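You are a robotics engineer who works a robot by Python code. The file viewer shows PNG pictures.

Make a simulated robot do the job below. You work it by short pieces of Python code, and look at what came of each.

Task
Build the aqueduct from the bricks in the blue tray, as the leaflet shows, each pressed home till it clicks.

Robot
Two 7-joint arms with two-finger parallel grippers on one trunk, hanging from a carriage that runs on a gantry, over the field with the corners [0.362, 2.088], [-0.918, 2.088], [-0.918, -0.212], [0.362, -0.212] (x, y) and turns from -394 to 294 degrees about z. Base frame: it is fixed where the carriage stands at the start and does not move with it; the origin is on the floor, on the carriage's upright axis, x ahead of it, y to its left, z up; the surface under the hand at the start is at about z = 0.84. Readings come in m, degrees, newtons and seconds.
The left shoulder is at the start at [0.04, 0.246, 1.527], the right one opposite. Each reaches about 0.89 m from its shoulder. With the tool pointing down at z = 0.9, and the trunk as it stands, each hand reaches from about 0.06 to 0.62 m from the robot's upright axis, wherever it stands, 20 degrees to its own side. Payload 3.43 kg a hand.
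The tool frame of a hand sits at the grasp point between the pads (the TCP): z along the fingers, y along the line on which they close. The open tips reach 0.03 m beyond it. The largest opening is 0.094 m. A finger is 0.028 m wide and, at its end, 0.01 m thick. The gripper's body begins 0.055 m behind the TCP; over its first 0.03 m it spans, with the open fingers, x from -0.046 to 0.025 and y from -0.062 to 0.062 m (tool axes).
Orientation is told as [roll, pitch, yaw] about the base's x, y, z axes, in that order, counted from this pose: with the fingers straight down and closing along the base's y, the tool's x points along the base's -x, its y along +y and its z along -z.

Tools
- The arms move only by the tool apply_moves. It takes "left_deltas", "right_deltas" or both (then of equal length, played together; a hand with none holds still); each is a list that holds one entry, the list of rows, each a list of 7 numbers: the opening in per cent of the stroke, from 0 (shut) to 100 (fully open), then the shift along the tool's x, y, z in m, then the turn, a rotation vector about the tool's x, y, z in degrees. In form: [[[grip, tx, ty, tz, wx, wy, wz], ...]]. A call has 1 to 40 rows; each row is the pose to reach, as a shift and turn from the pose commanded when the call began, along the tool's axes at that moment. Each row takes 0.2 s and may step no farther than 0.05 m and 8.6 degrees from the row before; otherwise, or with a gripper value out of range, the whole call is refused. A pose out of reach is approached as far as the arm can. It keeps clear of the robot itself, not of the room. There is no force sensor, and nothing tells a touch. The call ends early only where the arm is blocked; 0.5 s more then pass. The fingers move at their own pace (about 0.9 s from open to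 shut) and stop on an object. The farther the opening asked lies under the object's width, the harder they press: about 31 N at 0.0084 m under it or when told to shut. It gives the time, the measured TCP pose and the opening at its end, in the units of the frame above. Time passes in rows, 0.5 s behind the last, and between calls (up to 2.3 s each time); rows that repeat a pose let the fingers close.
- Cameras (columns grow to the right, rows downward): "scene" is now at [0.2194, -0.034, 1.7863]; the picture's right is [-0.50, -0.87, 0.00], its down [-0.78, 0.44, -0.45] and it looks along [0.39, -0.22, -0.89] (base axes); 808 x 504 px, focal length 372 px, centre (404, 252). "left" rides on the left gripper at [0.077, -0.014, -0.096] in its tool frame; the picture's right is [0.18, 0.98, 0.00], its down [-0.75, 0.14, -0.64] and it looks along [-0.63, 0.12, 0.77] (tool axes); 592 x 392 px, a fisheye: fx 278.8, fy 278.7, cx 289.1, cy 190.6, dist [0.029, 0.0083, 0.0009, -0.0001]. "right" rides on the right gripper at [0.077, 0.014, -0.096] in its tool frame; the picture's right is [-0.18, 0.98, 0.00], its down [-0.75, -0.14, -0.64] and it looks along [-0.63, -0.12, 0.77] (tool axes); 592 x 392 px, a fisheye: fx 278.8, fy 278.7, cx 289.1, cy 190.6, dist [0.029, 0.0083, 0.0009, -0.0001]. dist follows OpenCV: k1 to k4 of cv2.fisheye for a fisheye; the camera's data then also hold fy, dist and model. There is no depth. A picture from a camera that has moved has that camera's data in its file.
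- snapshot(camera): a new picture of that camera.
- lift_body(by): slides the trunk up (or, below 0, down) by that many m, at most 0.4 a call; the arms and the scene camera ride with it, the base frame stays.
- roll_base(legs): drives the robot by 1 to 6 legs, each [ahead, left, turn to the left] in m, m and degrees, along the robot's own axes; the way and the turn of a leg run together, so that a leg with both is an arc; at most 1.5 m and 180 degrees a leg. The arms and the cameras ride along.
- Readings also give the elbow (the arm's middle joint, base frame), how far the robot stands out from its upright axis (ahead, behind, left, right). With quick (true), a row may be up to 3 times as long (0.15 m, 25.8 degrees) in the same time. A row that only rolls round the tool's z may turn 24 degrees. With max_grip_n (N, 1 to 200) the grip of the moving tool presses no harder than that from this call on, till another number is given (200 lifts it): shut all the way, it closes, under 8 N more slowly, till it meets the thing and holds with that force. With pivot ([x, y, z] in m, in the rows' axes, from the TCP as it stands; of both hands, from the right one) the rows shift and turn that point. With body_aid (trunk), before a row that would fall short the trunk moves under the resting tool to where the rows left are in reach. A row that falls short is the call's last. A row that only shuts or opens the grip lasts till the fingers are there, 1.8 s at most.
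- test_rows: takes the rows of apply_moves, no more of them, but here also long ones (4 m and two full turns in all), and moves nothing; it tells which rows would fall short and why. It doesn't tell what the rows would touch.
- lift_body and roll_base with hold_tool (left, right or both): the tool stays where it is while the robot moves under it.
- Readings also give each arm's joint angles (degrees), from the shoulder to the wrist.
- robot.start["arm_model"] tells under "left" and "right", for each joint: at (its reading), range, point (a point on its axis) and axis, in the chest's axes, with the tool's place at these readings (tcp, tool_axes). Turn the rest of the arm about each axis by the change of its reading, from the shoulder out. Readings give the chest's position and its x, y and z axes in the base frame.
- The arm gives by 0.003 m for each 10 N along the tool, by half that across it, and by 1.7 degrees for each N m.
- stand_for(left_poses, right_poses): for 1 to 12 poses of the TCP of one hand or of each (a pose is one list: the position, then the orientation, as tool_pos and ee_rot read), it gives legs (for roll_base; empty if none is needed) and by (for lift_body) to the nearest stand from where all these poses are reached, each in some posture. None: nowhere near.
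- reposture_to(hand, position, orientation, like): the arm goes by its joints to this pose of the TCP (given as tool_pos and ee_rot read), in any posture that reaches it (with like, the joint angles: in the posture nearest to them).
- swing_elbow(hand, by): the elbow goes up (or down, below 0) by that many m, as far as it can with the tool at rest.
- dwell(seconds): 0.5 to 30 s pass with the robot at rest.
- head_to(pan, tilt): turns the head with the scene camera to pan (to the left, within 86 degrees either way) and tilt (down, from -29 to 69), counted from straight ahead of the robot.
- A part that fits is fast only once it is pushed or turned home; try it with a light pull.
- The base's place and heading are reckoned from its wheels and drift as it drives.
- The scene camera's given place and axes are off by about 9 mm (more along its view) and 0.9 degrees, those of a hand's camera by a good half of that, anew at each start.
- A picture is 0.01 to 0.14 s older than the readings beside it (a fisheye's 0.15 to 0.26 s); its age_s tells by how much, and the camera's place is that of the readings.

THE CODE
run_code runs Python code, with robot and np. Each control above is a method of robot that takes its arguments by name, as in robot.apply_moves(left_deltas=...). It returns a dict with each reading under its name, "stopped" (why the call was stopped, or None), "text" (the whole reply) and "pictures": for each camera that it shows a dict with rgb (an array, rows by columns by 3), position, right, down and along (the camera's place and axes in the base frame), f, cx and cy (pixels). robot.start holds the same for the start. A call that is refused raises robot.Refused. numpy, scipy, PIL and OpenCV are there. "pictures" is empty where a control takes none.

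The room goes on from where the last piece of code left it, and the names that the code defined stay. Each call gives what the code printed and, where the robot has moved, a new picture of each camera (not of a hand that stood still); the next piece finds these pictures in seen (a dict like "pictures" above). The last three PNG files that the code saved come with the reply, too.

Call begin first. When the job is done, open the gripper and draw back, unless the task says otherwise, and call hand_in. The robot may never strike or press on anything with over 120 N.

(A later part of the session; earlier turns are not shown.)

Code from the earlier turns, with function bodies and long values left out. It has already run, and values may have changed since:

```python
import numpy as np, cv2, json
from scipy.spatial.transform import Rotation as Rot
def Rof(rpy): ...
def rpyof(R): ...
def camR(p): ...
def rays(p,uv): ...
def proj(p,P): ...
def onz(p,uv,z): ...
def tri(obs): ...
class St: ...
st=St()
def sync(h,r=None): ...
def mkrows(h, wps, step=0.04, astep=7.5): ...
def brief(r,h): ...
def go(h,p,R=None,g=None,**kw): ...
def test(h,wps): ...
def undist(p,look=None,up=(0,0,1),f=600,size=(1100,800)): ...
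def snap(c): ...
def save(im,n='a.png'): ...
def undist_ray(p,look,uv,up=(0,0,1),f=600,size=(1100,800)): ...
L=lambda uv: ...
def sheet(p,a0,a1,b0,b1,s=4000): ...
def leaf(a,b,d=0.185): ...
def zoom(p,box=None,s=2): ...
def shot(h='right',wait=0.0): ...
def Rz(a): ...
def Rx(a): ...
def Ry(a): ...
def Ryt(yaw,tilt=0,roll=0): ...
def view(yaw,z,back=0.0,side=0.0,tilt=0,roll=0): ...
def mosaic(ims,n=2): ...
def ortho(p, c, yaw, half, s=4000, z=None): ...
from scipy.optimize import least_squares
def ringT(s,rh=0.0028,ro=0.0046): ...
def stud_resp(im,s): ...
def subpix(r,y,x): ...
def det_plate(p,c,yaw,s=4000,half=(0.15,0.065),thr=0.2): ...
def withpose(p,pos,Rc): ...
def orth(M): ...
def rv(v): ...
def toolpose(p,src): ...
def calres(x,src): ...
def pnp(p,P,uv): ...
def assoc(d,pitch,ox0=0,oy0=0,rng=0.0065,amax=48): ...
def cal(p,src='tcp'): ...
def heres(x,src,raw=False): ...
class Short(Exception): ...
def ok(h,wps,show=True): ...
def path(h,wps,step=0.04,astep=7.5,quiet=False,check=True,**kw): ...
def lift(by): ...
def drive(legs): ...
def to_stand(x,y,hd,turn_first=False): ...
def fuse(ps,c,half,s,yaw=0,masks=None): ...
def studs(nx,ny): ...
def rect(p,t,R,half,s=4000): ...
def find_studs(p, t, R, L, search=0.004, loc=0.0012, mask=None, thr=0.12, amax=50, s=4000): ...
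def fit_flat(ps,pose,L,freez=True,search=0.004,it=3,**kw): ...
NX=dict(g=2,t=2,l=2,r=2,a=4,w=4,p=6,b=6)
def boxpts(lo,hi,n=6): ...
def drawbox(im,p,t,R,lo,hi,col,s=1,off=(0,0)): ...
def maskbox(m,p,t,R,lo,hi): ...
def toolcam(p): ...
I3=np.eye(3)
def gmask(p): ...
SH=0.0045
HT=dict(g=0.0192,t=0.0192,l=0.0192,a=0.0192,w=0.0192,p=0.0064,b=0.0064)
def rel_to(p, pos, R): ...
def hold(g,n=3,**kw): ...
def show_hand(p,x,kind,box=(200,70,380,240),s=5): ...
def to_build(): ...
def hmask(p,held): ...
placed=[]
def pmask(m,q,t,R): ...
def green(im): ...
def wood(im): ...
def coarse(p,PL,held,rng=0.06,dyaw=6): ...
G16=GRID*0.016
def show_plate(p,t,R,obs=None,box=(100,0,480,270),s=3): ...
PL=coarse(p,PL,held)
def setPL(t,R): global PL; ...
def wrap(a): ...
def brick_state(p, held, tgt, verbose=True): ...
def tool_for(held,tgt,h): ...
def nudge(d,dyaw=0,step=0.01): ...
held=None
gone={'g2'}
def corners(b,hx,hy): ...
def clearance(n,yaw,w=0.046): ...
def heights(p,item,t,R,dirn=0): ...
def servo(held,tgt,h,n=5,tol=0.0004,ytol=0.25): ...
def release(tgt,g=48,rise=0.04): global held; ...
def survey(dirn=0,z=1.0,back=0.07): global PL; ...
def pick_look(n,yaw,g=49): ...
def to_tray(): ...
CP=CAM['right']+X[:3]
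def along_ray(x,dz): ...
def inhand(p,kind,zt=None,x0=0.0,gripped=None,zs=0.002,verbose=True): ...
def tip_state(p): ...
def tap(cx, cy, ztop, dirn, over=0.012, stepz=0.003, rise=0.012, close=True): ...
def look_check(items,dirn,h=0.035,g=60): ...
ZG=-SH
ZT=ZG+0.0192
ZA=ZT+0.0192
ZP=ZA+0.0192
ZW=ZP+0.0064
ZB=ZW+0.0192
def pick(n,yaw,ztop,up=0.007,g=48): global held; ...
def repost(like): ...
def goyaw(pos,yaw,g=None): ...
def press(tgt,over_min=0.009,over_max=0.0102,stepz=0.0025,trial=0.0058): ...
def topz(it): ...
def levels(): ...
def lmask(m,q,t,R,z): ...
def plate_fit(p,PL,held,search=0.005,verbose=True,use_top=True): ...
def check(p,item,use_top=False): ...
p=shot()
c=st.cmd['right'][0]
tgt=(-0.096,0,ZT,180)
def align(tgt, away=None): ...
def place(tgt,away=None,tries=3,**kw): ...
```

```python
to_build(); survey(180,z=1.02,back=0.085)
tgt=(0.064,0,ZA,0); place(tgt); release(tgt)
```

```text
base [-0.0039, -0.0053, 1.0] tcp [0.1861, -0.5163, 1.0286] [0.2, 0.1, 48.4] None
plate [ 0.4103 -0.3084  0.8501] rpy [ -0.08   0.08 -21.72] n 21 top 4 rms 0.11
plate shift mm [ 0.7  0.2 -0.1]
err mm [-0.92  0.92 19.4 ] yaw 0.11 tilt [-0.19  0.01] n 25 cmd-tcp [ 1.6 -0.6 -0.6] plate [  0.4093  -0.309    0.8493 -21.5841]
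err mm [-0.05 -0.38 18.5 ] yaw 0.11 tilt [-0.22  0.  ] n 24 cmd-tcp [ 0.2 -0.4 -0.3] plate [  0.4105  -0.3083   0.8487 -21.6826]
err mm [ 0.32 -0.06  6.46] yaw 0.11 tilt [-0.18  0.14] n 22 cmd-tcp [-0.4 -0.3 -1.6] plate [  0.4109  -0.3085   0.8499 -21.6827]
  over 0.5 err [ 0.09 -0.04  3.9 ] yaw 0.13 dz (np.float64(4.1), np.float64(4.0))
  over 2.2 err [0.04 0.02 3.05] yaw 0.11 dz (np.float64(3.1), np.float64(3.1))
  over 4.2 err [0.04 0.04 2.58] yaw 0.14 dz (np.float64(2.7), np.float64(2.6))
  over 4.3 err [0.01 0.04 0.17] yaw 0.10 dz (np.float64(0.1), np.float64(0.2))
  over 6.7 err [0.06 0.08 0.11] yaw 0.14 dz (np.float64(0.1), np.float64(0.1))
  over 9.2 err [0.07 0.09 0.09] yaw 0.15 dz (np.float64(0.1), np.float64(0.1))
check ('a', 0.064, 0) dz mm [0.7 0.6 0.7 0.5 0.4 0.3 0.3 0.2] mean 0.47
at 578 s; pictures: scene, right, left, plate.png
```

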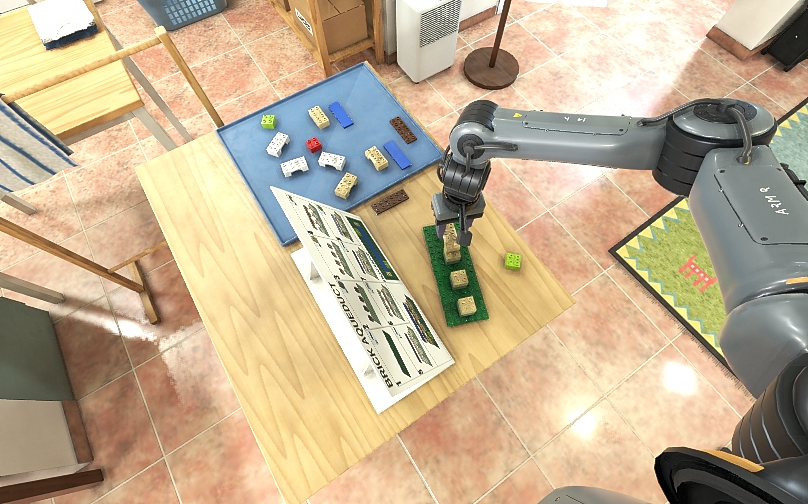

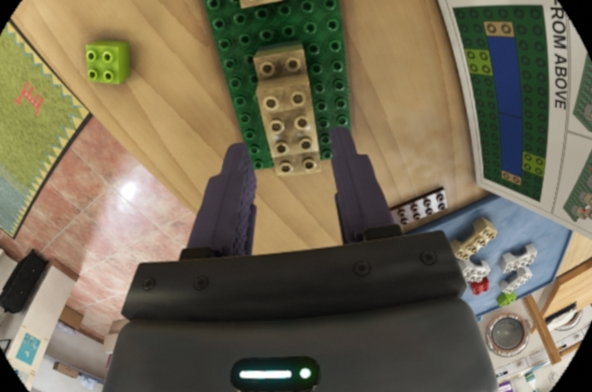

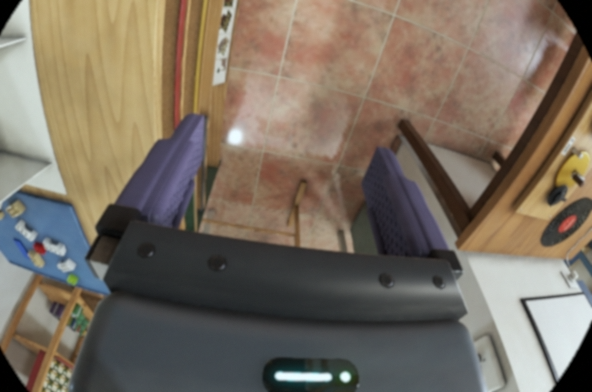

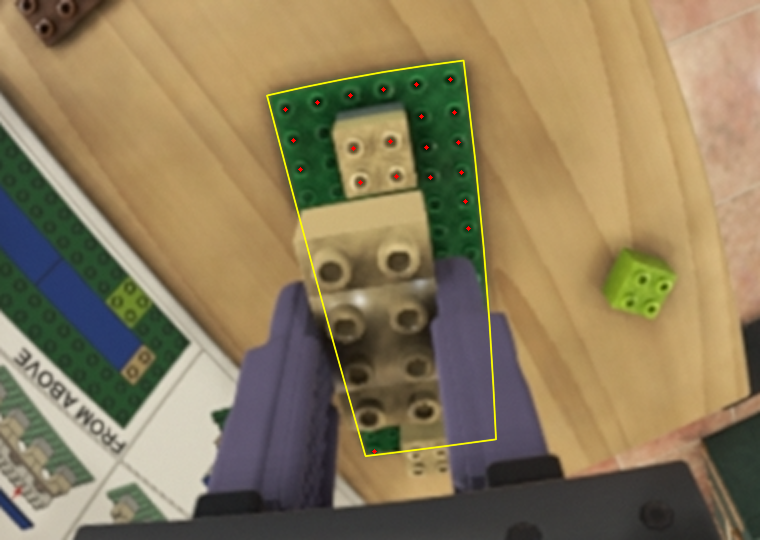

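```python
to_tray(); pick('a2',182,0.8679,up=0.004)
to_build(); survey(180,z=1.02,back=0.085)
tgt=(0.0,0,ZA,180); place(tgt,away=(-1,0)); release(tgt)
```

```text
base [0.3579, -0.1813, 51.3] tcp [0.9435, -0.1212, 1.0515] [0.2, -0.2, 110.5] None
look a2 [ 0.7822 -0.3226  0.8666  1.9094] 8 0.1 shift [-0.8  0.2 -1.5]
zt by reading 8.2
inhand mm [0.67 0.3  9.54] yaw 0.35 n 8 rms 0.14
inhand mm [ 0.99 -0.58  9.45] yaw 0.09 n 6 rms 0.29
width 0.0308 0.0308
base [-0.0038, 0.0074, -0.6] tcp [0.1495, -0.4184, 1.031] [0.0, 0.1, 130.0] None
plate [ 0.4102 -0.3094  0.8499] rpy [ -0.13   0.04 -21.66] n 19 top 2 rms 0.09
plate shift mm [ 0.6 -0.9  1.1]
err mm [-1.12  0.24 29.67] yaw 0.02 tilt [0.07 0.3 ] n 21 cmd-tcp [ 0.4 -1.7 -0.8] plate [  0.411   -0.3087   0.8507 -21.6332]
err mm [ 0.34 -0.81 29.77] yaw 0.06 tilt [0.08 0.31] n 22 cmd-tcp [ 0.6 -1.   0.3] plate [  0.4103  -0.3082   0.8495 -21.6709]
err mm [-2.39 -0.58  5.72] yaw 0.01 tilt [0.07 0.25] n 19 cmd-tcp [ 0.2 -0.6  0.9] plate [  0.4106  -0.3082   0.8497 -21.619 ]
err mm [-0.57 -0.17  5.51] yaw 0.03 tilt [0.09 0.26] n 18 cmd-tcp [ 0.2 -0.6  0. ] plate [  0.4107  -0.3084   0.851  -21.6384]
err mm [-0.62 -0.25  5.52] yaw 0.03 tilt [0.1  0.24] n 18 cmd-tcp [ 0.5 -0.6  0.5] plate [  0.4108  -0.3085   0.8509 -21.643 ]
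err mm [-0.56 -0.22  6.57] yaw 0.01 tilt [0.08 0.24] n 18 cmd-tcp [ 1.2 -1.1  0.3] plate [  0.4104  -0.3079   0.8505 -21.6218]
err mm [-0.62 -0.18  6.54] yaw 0.00 tilt [0.07 0.25] n 18 cmd-tcp [ 1.5 -1.1  0.2] plate [  0.4105  -0.3079   0.8505 -21.6121]
err mm [0.62 0.58 6.51] yaw 0.04 tilt [0.07 0.24] n 19 cmd-tcp [ 0.6 -1.3  0.5] plate [  0.4102  -0.308    0.8501 -21.6499]
err mm [-0.64 -0.1   6.53] yaw 0.01 tilt [0.09 0.25] n 18 cmd-tcp [ 1.  -2.1  1.4] plate [  0.4108  -0.3073   0.8491 -21.616 ]
err mm [ 0.39 -0.3   6.43] yaw -0.00 tilt [0.08 0.27] n 18 cmd-tcp [1.3 0.2 1. ] plate [  0.41    -0.3089   0.8495 -21.6056]
  over 0.5 err [0.58 0.14 3.91] yaw -0.00 dz (np.float64(3.4), np.float64(3.1))
  over 0.5 err [0.57 0.14 3.88] yaw 0.00 dz (np.float64(3.4), np.float64(3.1))
  over 2.5 err [0.61 0.07 3.42] yaw 0.05 dz (np.float64(2.8), np.float64(2.5))
  over 4.3 err [0.63 0.09 2.71] yaw 0.04 dz (np.float64(2.1), np.float64(1.6))
  over 4.4 err [0.61 0.1  0.32] yaw 0.05 dz (np.float64(-0.2), np.float64(-0.5))
  over 6.9 err [0.61 0.08 0.3 ] yaw 0.07 dz (np.float64(-0.3), np.float64(-0.6))
  over 9.4 err [0.61 0.1  0.29] yaw 0.06 dz (np.float64(-0.3), np.float64(-0.6))
check ('a', 0.0, 0) dz mm [-0.1 -0.  -0.4 -0.4 -0.7 -0.2 -0.4 -0.4] mean -0.32
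at 625 s; pictures: scene, right, left, hand.png, plate.png
```

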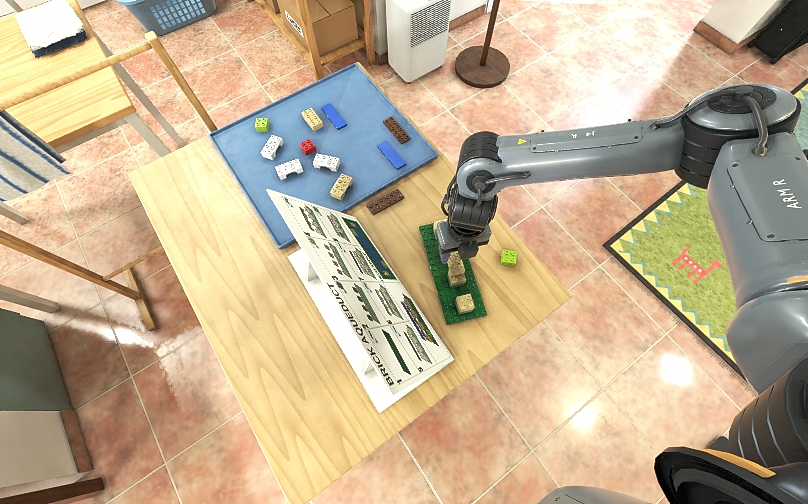

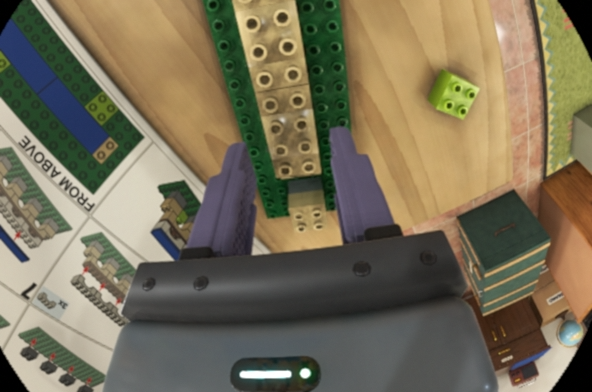

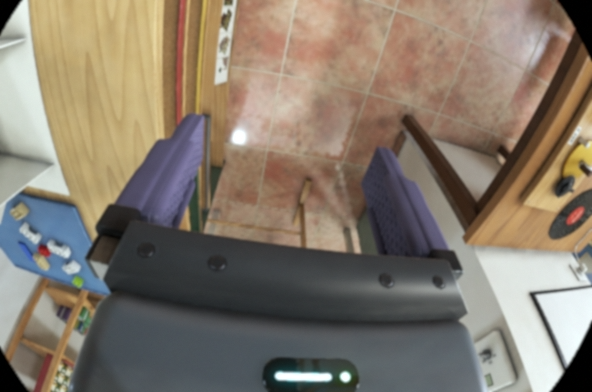

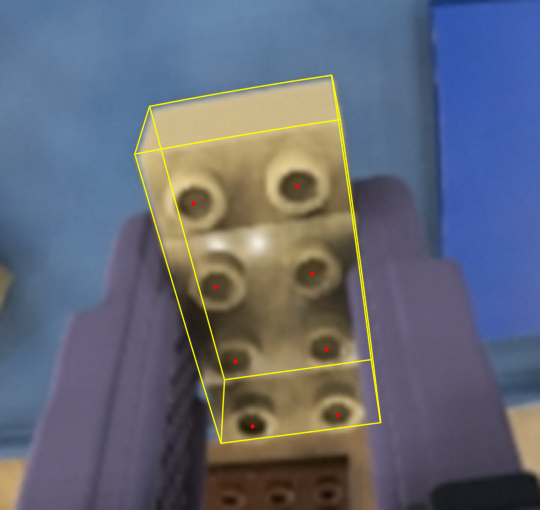

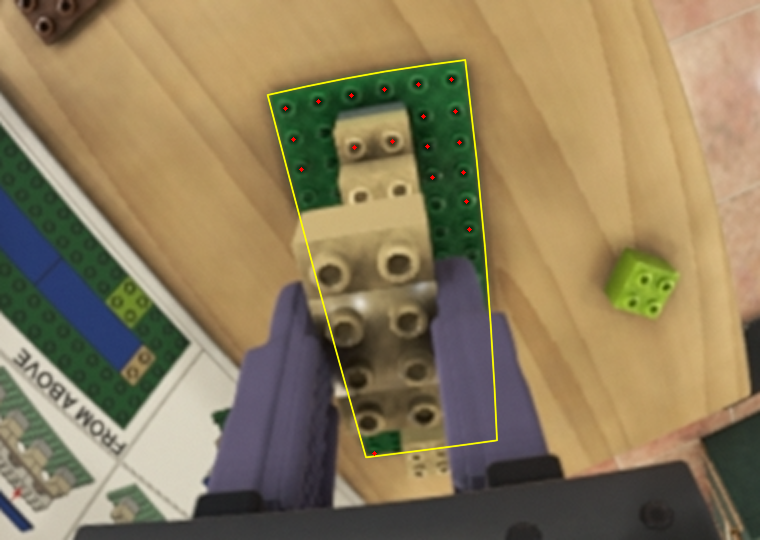

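```python
def pick(n,yaw,ztop,up=0.007,g=48):
    global held
    k=n[0]; p,y=pick_look(n,yaw,g)
    yw=yaw+((y[3]-yaw+45)%90-45); zb=ztop-SH-HT[k]
    tg=np.array([y[0],y[1],zb+up+0.03]); R=Ryt(yw)
    tt,_=toolpose(p,'tcp'); off=st.cmd['right'][0]-tt; off[2]=0
    path('right',[(tg+off+[0,0,0.02],R,g),(tg+off,R,g,0.01)],quiet=True); p0=shot(wait=0.5)
    zt=p0['tcp'][2]-ztop; print('zt by reading %.1f'%(zt*1000))
    x0,_=inhand(p0,k,zt)
    if abs(x0[1]+0.0003)>0.0012 or abs(x0[0])>0.003 or abs(x0[3])>0.8:
        c,R=st.cmd['right']; go('right',c+R@np.array([x0[0],x0[1]+0.0003,0]),Rz(x0[3])@R,quiet=True,check=False); p0=shot(wait=0.5); x0,_=inhand(p0,k,x0[2])
    hold(0); w=st.last['right_width']
    go('right',st.cmd['right'][0]+[0,0,0.05],step=0.015,quiet=True); p2=shot(wait=0.5); x2,_=inhand(p2,k,x0[2],x0[0],zs=0.00015)
    print('width',w,p2['w']); assert 0.028<p2['w']<0.033
    if abs(x2[0]-x0[0])<0.0008: x2[0]=0.4*x2[0]+0.6*x0[0]
    held=dict(kind=k,x=x2,p=p2); gone.add(n); save(show_hand(p2,x2,k,s=3),'hand.png')
to_tray(); pick('a1',120.4,0.8679,up=0.004)
to_build(); survey(180,z=1.02,back=0.085)
tgt=(-0.064,0,ZA,180); place(tgt,away=(-1,0)); release(tgt)
```

```text
base [0.3564, -0.1751, 52.7] tcp [0.9464, -0.0975, 1.0485] [-0.1, 0.0, 112.9] None
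look a1 [  0.7512  -0.2124   0.8658 120.3801] 8 0.09 shift [-1.7  0.6 -1.2]
zt by reading 10.2
inhand mm [-1.05 -0.84 11.81] yaw -0.27 n 8 rms 0.10
inhand mm [-1.05 -0.48 11.78] yaw -0.03 n 6 rms 0.10
width 0.0307 0.0307
base [0.0056, -0.0118, 0.5] tcp [0.221, -0.3459, 1.0299] [-0.2, 0.0, 68.3] None
plate [ 0.4098 -0.3099  0.8501] rpy [ -0.03   0.11 -21.48] n 21 top 2 rms 0.15
plate shift mm [ 0.8 -2.5  0.3]
err mm [ 1.21 -0.94 29.31] yaw -0.06 tilt [-0.33 -0.22] n 22 cmd-tcp [-0.  -1.3  1.6] plate [  0.4091  -0.3072   0.8491 -21.67  ]
err mm [ 0.36 -0.77 29.38] yaw -0.08 tilt [-0.33 -0.17] n 22 cmd-tcp [ 0.  -0.8  1.2] plate [  0.4088  -0.3075   0.8494 -21.7524]
err mm [-2.71  0.57  6.66] yaw -0.10 tilt [-0.32 -0.23] n 19 cmd-tcp [-0.1 -1.8  0.5] plate [  0.4088  -0.3072   0.85   -21.5311]
err mm [-0.26  0.35  6.64] yaw -0.10 tilt [-0.3  -0.19] n 19 cmd-tcp [-1.3 -1.2 -0.1] plate [  0.4099  -0.3078   0.8505 -21.5313]
err mm [-0.37  0.31  6.46] yaw -0.11 tilt [-0.32 -0.2 ] n 19 cmd-tcp [-1.2 -1.4 -0.3] plate [  0.41    -0.3078   0.8507 -21.5279]
err mm [-0.33  0.3   6.6 ] yaw -0.10 tilt [-0.31 -0.2 ] n 19 cmd-tcp [-1.1 -1.7 -0.4] plate [  0.4099  -0.3078   0.8505 -21.538 ]
err mm [-0.33  0.32  6.6 ] yaw -0.11 tilt [-0.31 -0.19] n 19 cmd-tcp [-1.  -1.9 -0.5] plate [  0.4099  -0.3078   0.8505 -21.528 ]
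err mm [-0.33  0.32  6.57] yaw -0.11 tilt [-0.31 -0.19] n 19 cmd-tcp [-0.9 -2.1 -0.7] plate [  0.4099  -0.3078   0.8506 -21.5254]
err mm [0.31 0.1  6.36] yaw -0.11 tilt [-0.34 -0.2 ] n 19 cmd-tcp [-0.5 -1.3 -0.9] plate [  0.4091  -0.3084   0.8509 -21.5238]
  over 0.4 err [0.11 0.04 3.78] yaw -0.11 dz (np.float64(3.6), np.float64(3.2))
  over 2.0 err [-0.27  0.08  2.92] yaw 0.04 dz (np.float64(3.2), np.float64(2.9))
  over 3.6 err [-0.3   0.12  2.02] yaw 0.06 dz (np.float64(2.3), np.float64(2.0))
  over 3.7 err [-0.26  0.11 -0.41] yaw 0.03 dz (np.float64(-0.1), np.float64(-0.4))
  over 6.1 err [-0.26  0.11 -0.49] yaw 0.05 dz (np.float64(-0.2), np.float64(-0.4))
  over 8.6 err [-0.25  0.12 -0.49] yaw 0.05 dz (np.float64(-0.2), np.float64(-0.4))
  over 10.4 err [-0.25  0.15 -0.49] yaw 0.04 dz (np.float64(-0.2), np.float64(-0.5))
check ('a', -0.064, 0) dz mm [-0.   0.1 -0.2 -0.1 -0.2 -0.  -0.2 -0.1] mean -0.11
at 672 s; pictures: scene, right, left, hand.png, plate.png
```

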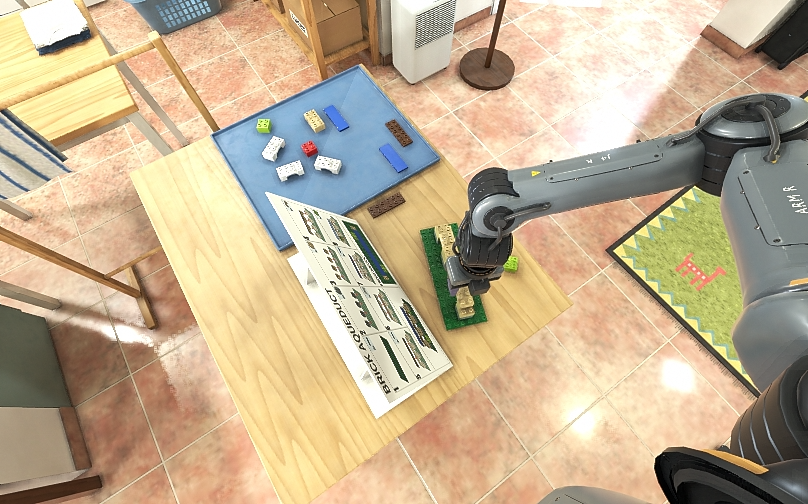

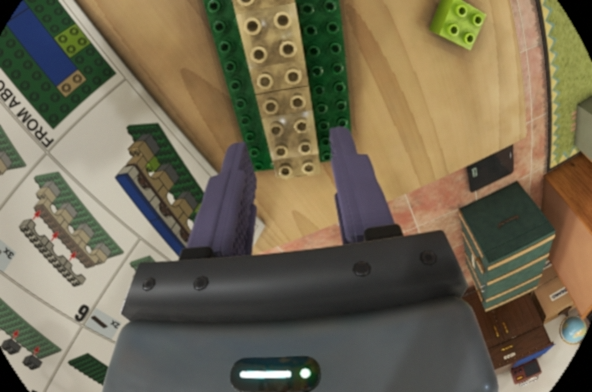

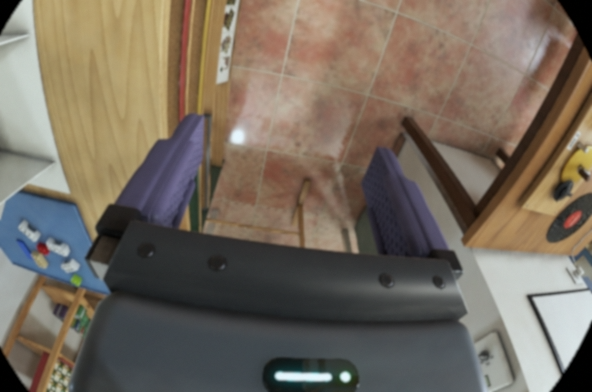

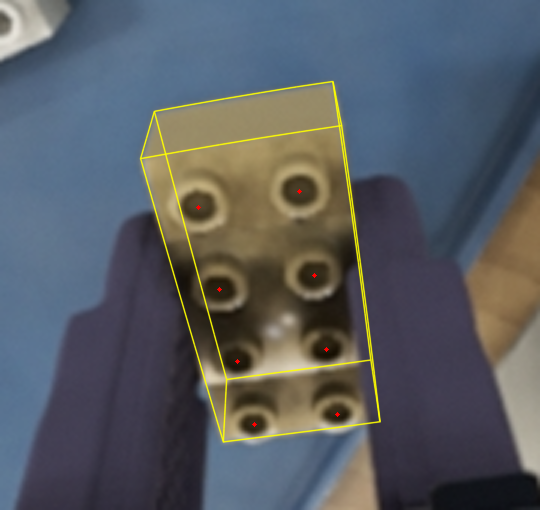

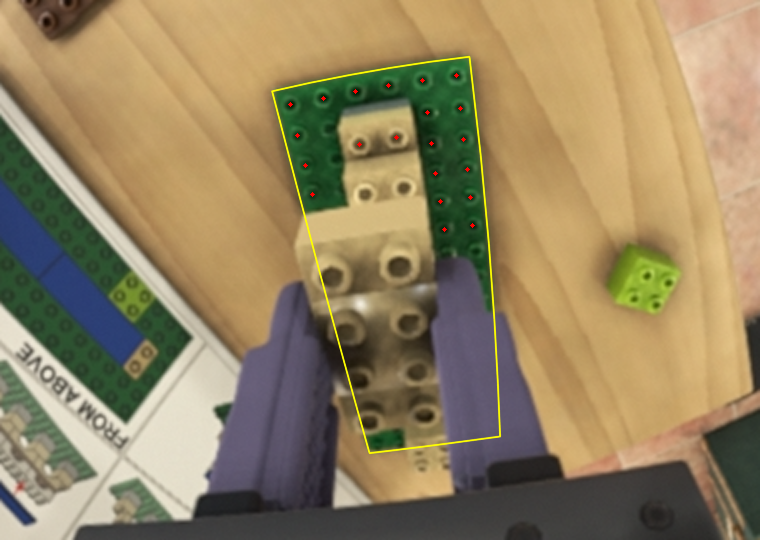

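```python
def side_view(cx,dist=0.18,zc=0.955,tilt=-35,yawrel=90):
    R=Ryt(PL[3]+yawrel,tilt); cam=PL[:3]+Rz(PL[3])@np.array([cx,0,0])-Rz(PL[3]+yawrel)@np.array([dist,0,0]); cam[2]=zc
    pos=cam-R@CP; return pos,R
def elev(p,y=-0.016,x0=-0.13,x1=0.13,z0=-0.012,z1=0.10,s=4600,lines=True):
    t,R,ob=plate_fit(p,PL,None); q=cal(p)
    Rw=np.array([R[:,0],R[:,2],-R[:,1]]).T
    im,_=rect(q,t+R@[(x0+x1)/2,y,(z0+z1)/2],Rw,((x1-x0)/2,(z1-z0)/2),s); im=im.copy()
    if lines:
        for z in(ZG,ZT,ZA,ZP,ZW,ZB,ZB+0.0064):
            v=int(round((z1-z)*s)); cv2.line(im,(0,v),(40,v),(255,0,0),1); cv2.line(im,(im.shape[1]-40,v),(im.shape[1],v),(255,0,0),1)
    return im
c=st.cmd['right'][0]; go('right',(c[0],c[1],1.02),g=100,quiet=True)
pos,R=side_view(0.0); print(pos)
goyaw((pos[0],pos[1],1.02),PL[3]+90); go('right',(pos[0],pos[1],1.0),R,quiet=True); go('right',pos,R); p=shot(wait=0.5)
save(zoom(p,(60,0,530,250),2.5),'b.png')
try: save(elev(p))
except AssertionError as e: print(e)
```

```text
[ 0.4015 -0.362   0.9193]
t 678.7 right [0.4008, -0.3623, 0.9192] [0.4, -35.1, 68.1] w 0.0941 stopped None
('few studs', 0)
at 679 s; pictures: scene, right, b.png
```

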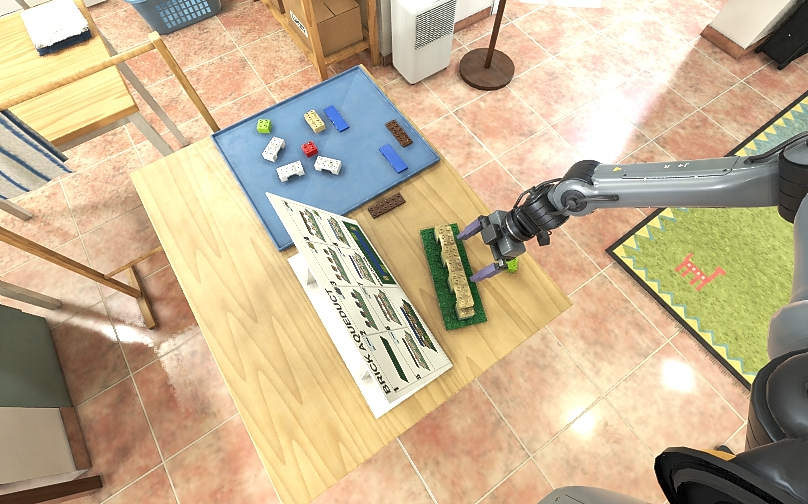

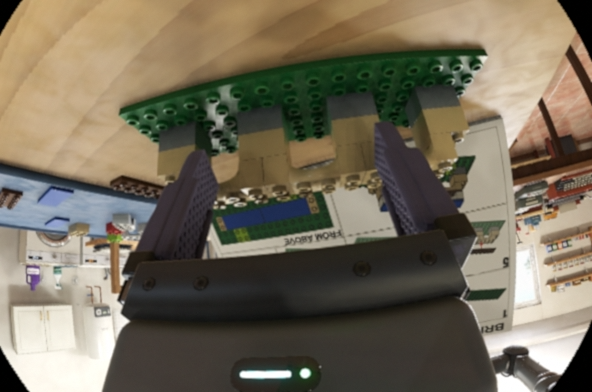

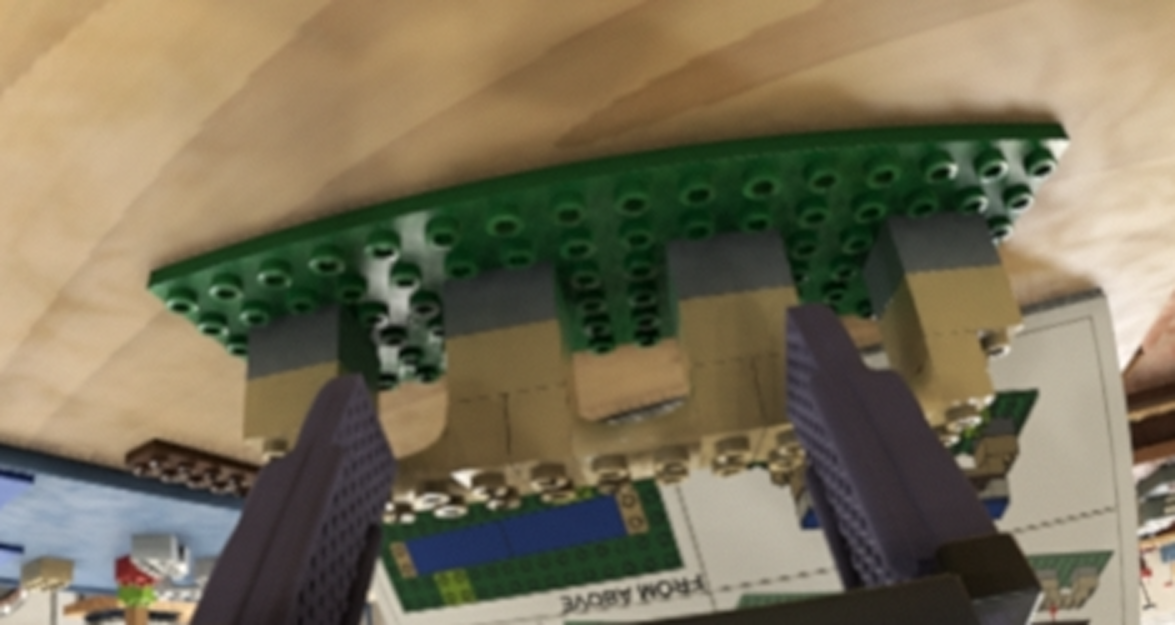

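```python
go('right',st.cmd['right'][0]+[-0.01,-0.02,0.09],quiet=True); go('right',st.cmd['right'][0]+[0,0,0.02],Ryt(PL[3]+90),quiet=True)
def pick_thin(n,yaw,ztop,g=45,zwant=0.0208):
    global held
    k=n[0]; p,y=pick_look(n,yaw,g)
    yw=yaw+((y[3]-yaw+45)%90-45)
    tg=np.array([y[0],y[1],ztop+zwant+0.008]); R=Ryt(yw)
    tt,_=toolpose(p,'tcp'); off=st.cmd['right'][0]-tt; off[2]=0
    path('right',[(tg+off+[0,0,0.015],R,g),(tg+off,R,g,0.01)],quiet=True); p0=shot(wait=0.5)
    x0,_=inhand(p0,k,p0['tcp'][2]-ztop)
    for it in range(4):
        c,R=st.cmd['right']; d=np.array([x0[0],x0[1]+0.0003,x0[2]-zwant])
        if it and abs(d[1])<0.001 and abs(d[0])<0.002 and abs(d[2])<0.0007 and abs(x0[3])<0.6: break
        go('right',c+R@(d*(1 if it==0 else 0.8)),Rz(x0[3]*0.8)@R,quiet=True,check=False,step=0.004); p0=shot(wait=0.5); x0,_=inhand(p0,k,zwant)
    hold(0); w=st.last['right_width']
    go('right',st.cmd['right'][0]+[0,0,0.04],step=0.01,quiet=True); p2=shot(wait=0.5); x2,_=inhand(p2,k,x0[2],x0[0],zs=0.0002)
    print('width',w,p2['w']); assert 0.028<p2['w']<0.033
    if abs(x2[0]-x0[0])<0.0008: x2[0]=0.4*x2[0]+0.6*x0[0]
    held=dict(kind=k,x=x2,p=p2); gone.add(n); save(np.hstack([show_hand(p0,x0,k,box=(200,50,380,250),s=3),show_hand(p2,x2,k,box=(200,50,380,250),s=3)]),'hand.png')
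to_tray(); pick_thin('p2',179.1,0.8539)
```

```text
base [0.3465, -0.1827, 51.5] tcp [0.93, -0.1143, 1.0488] [0.2, -0.2, 111.1] None
look p2 [ 0.83   -0.4388  0.853  -0.9907] 12 0.08 shift [ 0.   0.3 -1.7]
inhand mm [-0.37 -0.1  29.16] yaw 0.24 n 12 rms 0.08
inhand mm [-0.65 -0.38 20.11] yaw -0.25 n 12 rms 0.13
inhand mm [-0.7  -0.46 20.08] yaw -0.02 n 12 rms 0.21
width 0.0309 0.0309
at 697 s; pictures: scene, right, left, hand.png
```

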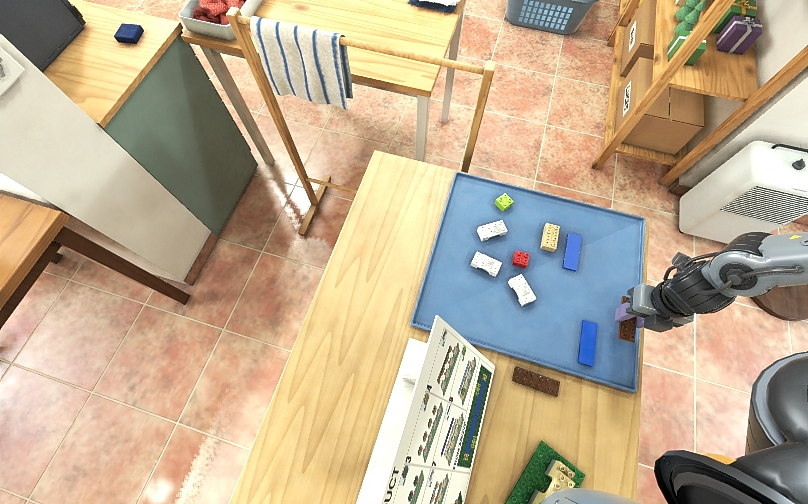

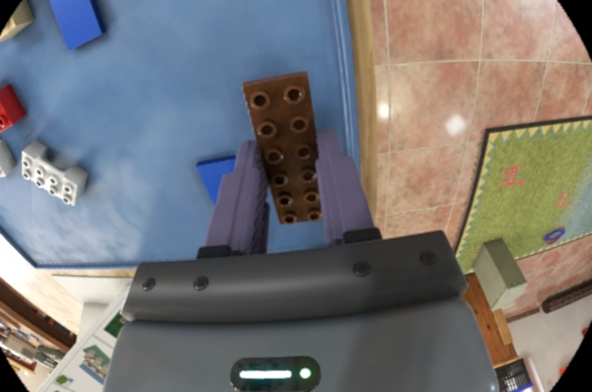

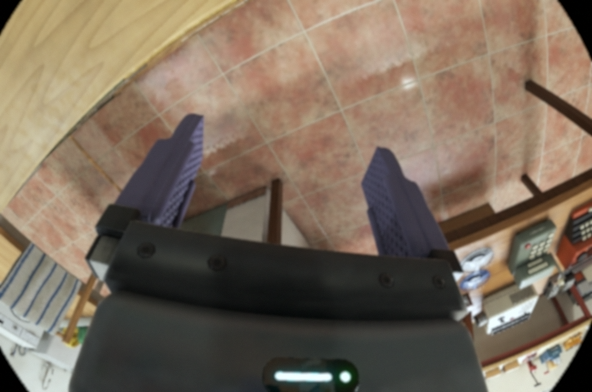

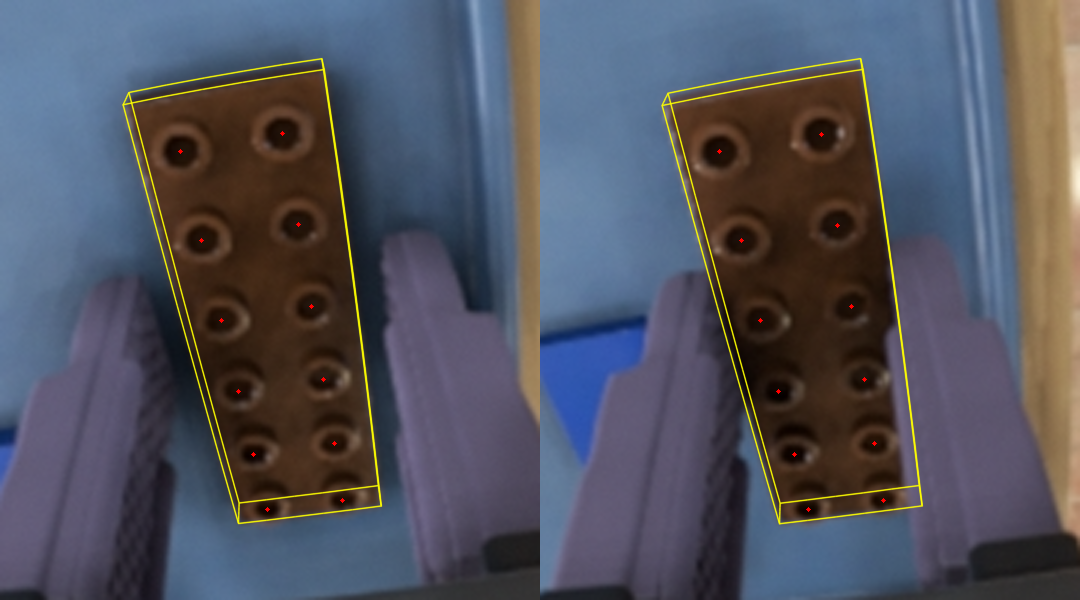

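```python
to_build(); survey(180,z=1.03,back=0.10)
tgt=(0.048,0,ZP,0); align(tgt)
res=press(tgt,over_min=0.008,over_max=0.008); print(res)
save(show_plate(shot(),*st.fit),'b.png')
```

```text
base [0.0098, -0.0006, 0.8] tcp [0.1123, -0.5359, 1.0317] [0.0, 0.1, 128.5] None
Traceback (most recent call last):
  File "code58", line 2, in <module>
    to_build(); survey(180,z=1.03,back=0.10)
                ~~~~~~^^^^^^^^^^^^^^^^^^^^^^
  File "code38", line 7, in survey
    old=PL.copy(); PL=coarse(p,PL,held); t,R,ob=plate_fit(p,PL,held); setPL(t,R)
                                                ~~~~~~~~~^^^^^^^^^^^
  File "code50", line 29, in plate_fit
    assert Ps and sum(map(len,Ps))>=7,('few studs',sum(map(len,Ps)))
           ^^^^^^^^^^^^^^^^^^^^^^^^^^
AssertionError: ('few studs', 5)
at 707 s; pictures: scene, right, left
```

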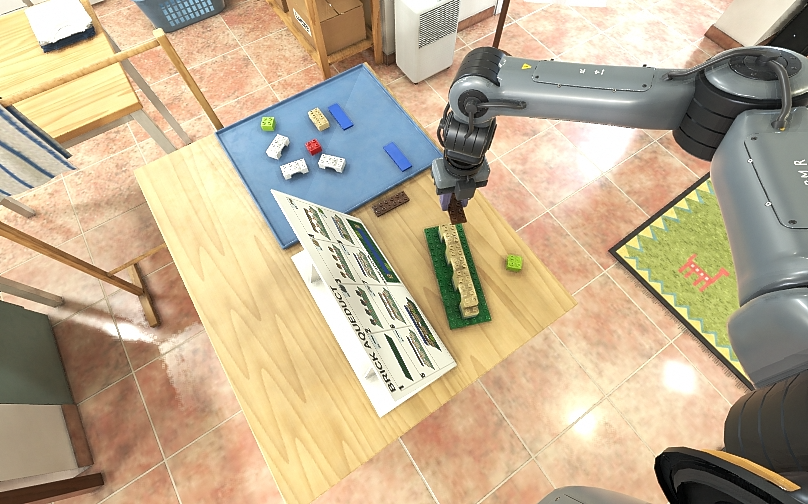

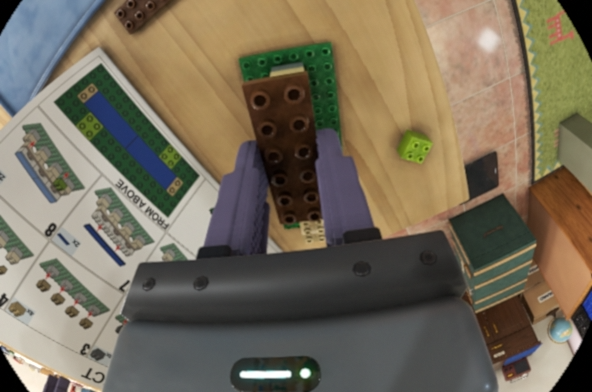

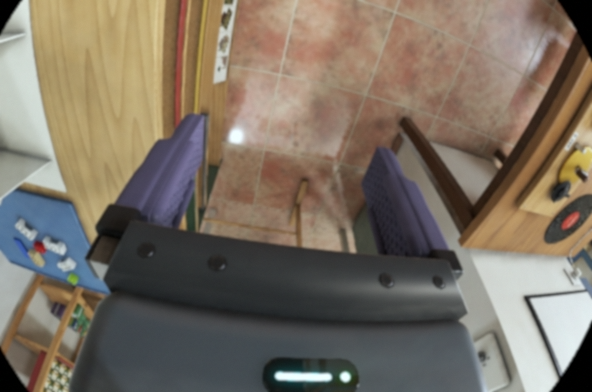

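```python
PL=np.array([0.4099,-0.3080,0.850,-21.55])
def survey(dirn=90,z=1.01,back=-0.03):
    global PL
    c=PL[:3]+Rz(PL[3]+dirn)@np.array([-back,0,0]); c[2]=z
    cur=st.cmd['right'][0]; R=Ryt(PL[3]+dirn)
    goyaw((c[0],c[1],max(cur[2],z)),PL[3]+dirn); go('right',c,R,quiet=True); p=shot(wait=0.5)
    old=PL.copy(); new=coarse(p,PL,held); t,R,ob=plate_fit(p,new,held)
    print('plate shift mm',((t-old[:3])*1000).round(1)); save(show_plate(p,t,R,ob,s=2),'plate.png')
    assert np.hypot(*(t-old[:3])[:2])<0.008, 'plate moved'
    setPL(t,R); return p
survey()
tgt=(0.048,0,ZP,0); align(tgt)
res=press(tgt,over_min=0.008,over_max=0.008); print(res)
save(show_plate(shot(),*st.fit),'b.png')
```

```text
plate [ 0.4101 -0.3086  0.8496] rpy [ -0.09   0.14 -21.53] n 48 top 20 rms 0.12
plate shift mm [ 0.2 -0.6 -0.4]
err mm [-0.32  1.1  17.91] yaw 0.37 tilt [-0.16 -0.38] n 18 cmd-tcp [ 0.1 -0.6  0.4] plate [  0.4098  -0.3093   0.8494 -21.5909]
err mm [ 0.44 -0.35 17.91] yaw -0.14 tilt [-0.07  0.09] n 18 cmd-tcp [ 0.7  0.6 -0.3] plate [  0.409   -0.3094   0.85   -21.6732]
err mm [-0.62  0.33  6.6 ] yaw -0.09 tilt [-0.07  0.04] n 22 cmd-tcp [ 1.3  1.6 -0.4] plate [  0.409   -0.3111   0.8501 -21.7256]
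err mm [-0.68  0.19  6.58] yaw -0.12 tilt [-0.12  0.09] n 22 cmd-tcp [ 1.5  1.4 -0.5] plate [  0.409   -0.3111   0.85   -21.6954]
err mm [ 0.36 -0.02  6.49] yaw -0.14 tilt [-0.09  0.04] n 21 cmd-tcp [ 0.4  0.3 -2. ] plate [  0.4096  -0.3097   0.8515 -21.6723]
  over 0.2 err [-0.28 -0.02  3.58] yaw 0.03 dz (np.float64(3.3), np.float64(3.4))
  over 2.4 err [-0.25 -0.    3.34] yaw 0.02 dz (np.float64(3.2), np.float64(3.1))
  over 4.9 err [-0.27  0.    3.28] yaw 0.06 dz (np.float64(3.1), np.float64(3.1))
  over 7.2 err [-0.27  0.02  3.05] yaw 0.07 dz (np.float64(2.9), np.float64(2.8))
  over 8.1 err [-0.26  0.    2.94] yaw 0.06 dz (np.float64(2.8), np.float64(2.7))
force limit
True
at 724 s; pictures: scene, right, plate.png, b.png
```

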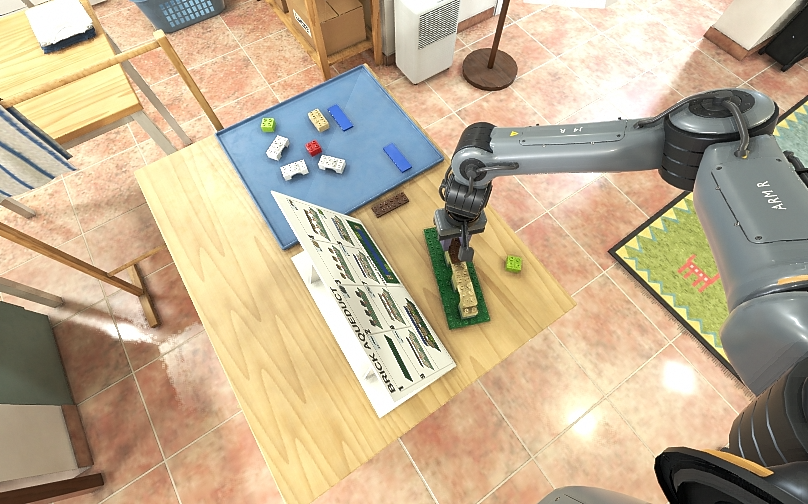

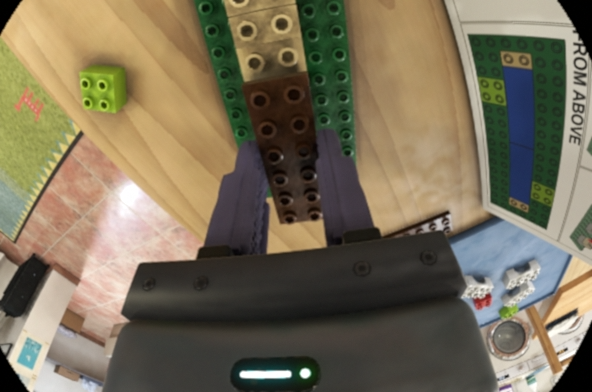

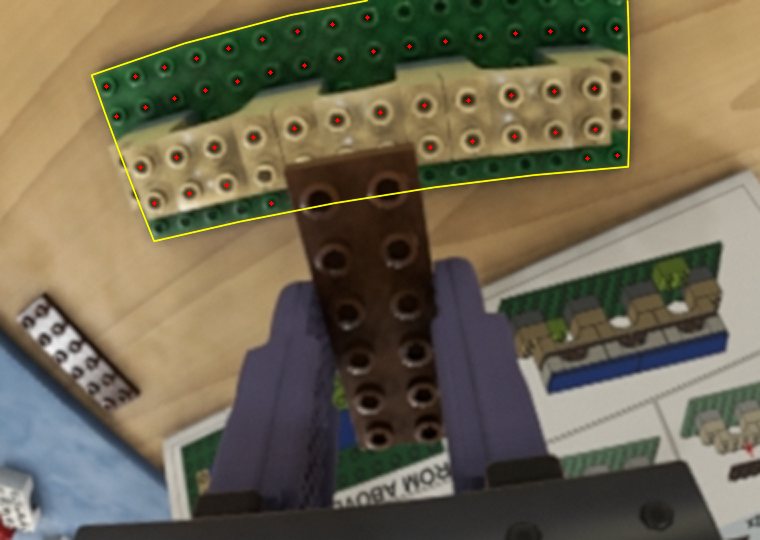

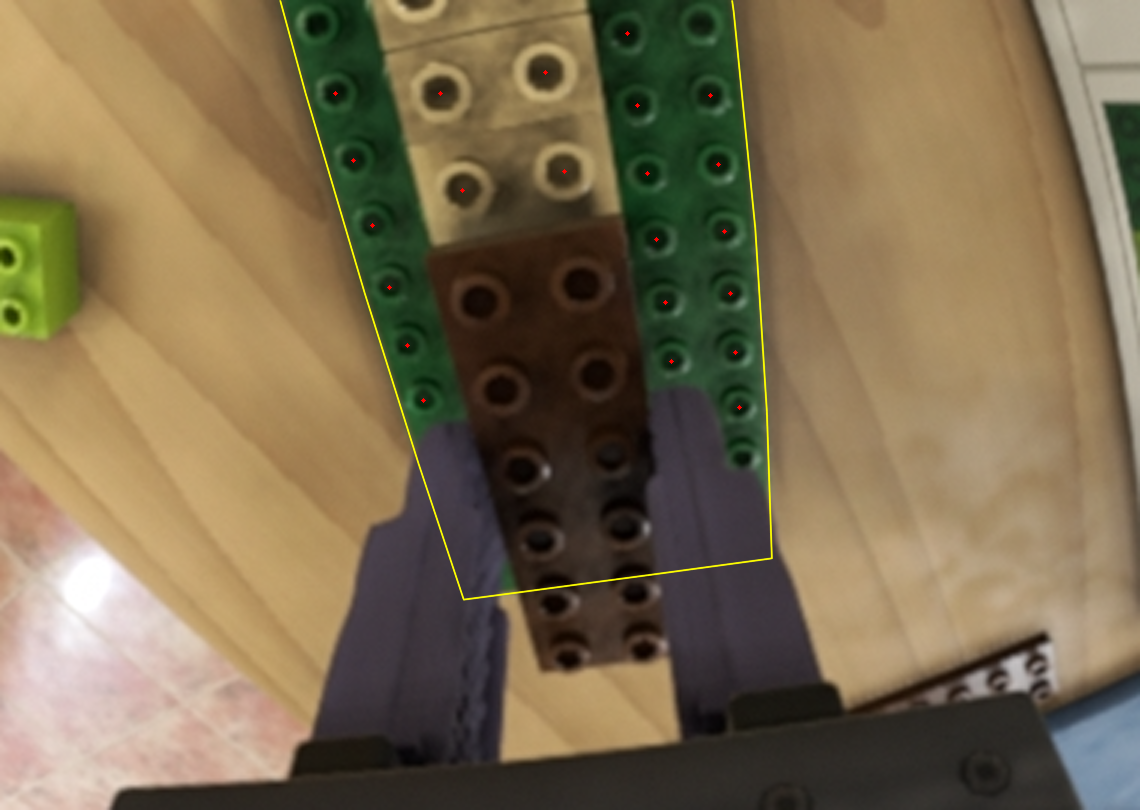

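```python
st.loose=[]
def levels():
    out={0.0:[G16]}
    for it in placed:
        if it[0]=='b' or it in st.loose: continue
        out.setdefault(round(topz(it),4),[]).append(studs(NX[it[0]],2)+[it[1],it[2],0])
    res=[]
    for z,Ls in out.items():
        L=np.vstack(Ls); keep=np.ones(len(L),bool)
        for it in placed:
            if topz(it)>z+0.001: keep&=~((abs(L[:,0]-it[1])<NX[it[0]]*0.008)&(abs(L[:,1]-it[2])<0.016)&(it[3]<z+0.001))
        if keep.any(): res.append((z,L[keep]))
    return res
def release(tgt,g=48,rise=0.04):
    global held
    nudge((0,0,st.over-0.0005),step=0.004); hold(g); k=held['kind']; held=None
    nudge((0,0,rise),step=0.02); placed.append((k,)+tuple(tgt[:3])); st.loose=[placed[-1]]; p=shot(wait=0.5)
    if k!='b':
        dz=check(p,placed[-1],use_top=True)
        if abs(np.nanmean(dz))<0.7: st.loose=[]
        return dz
def look_check(items,dirn,h=0.035,g=60):
    k,cx,cy,zb=items[0]
    pos=PL[:3]+Rz(PL[3])@np.array([cx,cy,zb+HT[k]+SH+h+0.015])
    cur=st.cmd['right'][0]
    if cur[2]<pos[2]: go('right',(cur[0],cur[1],pos[2]),quiet=True)
    goyaw(pos,PL[3]+dirn,g=g); hold(g,2); p=shot(wait=0.5)
    return [check(p,it,use_top=True) for it in items]
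release(tgt); it=placed[-1]
tap(it[1],it[2],topz(it),0,over=0.018)
look_check([it],0)
```

```text
check ('p', 0.048, 0) dz mm [2.8 2.8 2.9 2.8 2.8 2.8 3.  3.  2.7 3.  nan nan] mean 2.85
tap (0.048, 0) xy [-0.1 -0.4] (over,z): [(2.5, 3.5), (5.5, 3.55), (8.3, 3.34), (8.8, 0.82), (11.6, 0.57), (14.6, 0.56), (17.5, 0.53)]
check ('p', 0.048, 0) dz mm [-0.  -0.1  0.1  0.   0.3  0.   0.1  0.  -0.   0.1  0.2  0.4] mean 0.09
at 742 s; pictures: scene, right
```

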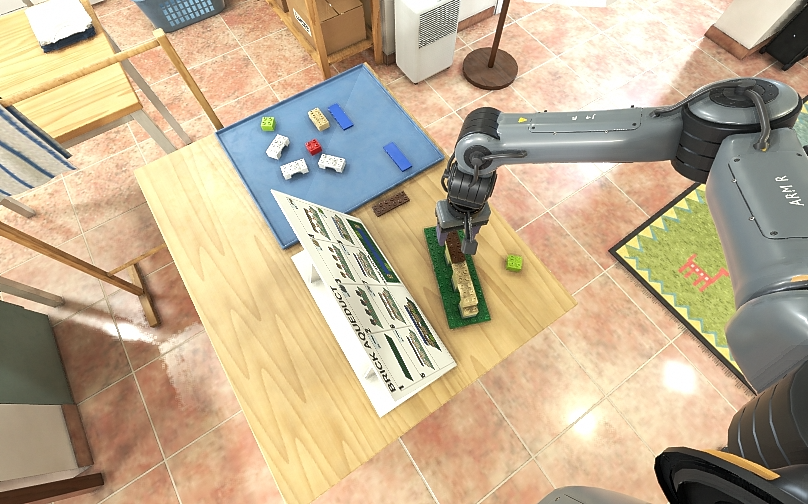

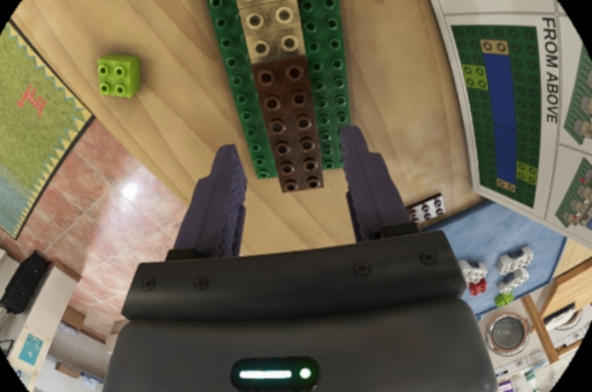

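```python
st.loose=[]
c=st.cmd['right'][0]; go('right',(c[0],c[1],1.02),quiet=True); goyaw((0.48,-0.36,1.02),90,g=45)
to_stand(0.17,-0.02,0)
go('right',(0.655,-0.30,0.95),Ryt(90),quiet=True); p=shot(wait=0.5)
im,_=rect(cal(p),(0.66,-0.29,0.851),I3,(0.06,0.08),5000); save(im)
```

```text
base [0.1658, -0.0276, 0.8] tcp [0.6389, -0.3801, 1.0181] [0.2, -0.1, 89.9] None
at 751 s; pictures: scene, right, left, a.png
```

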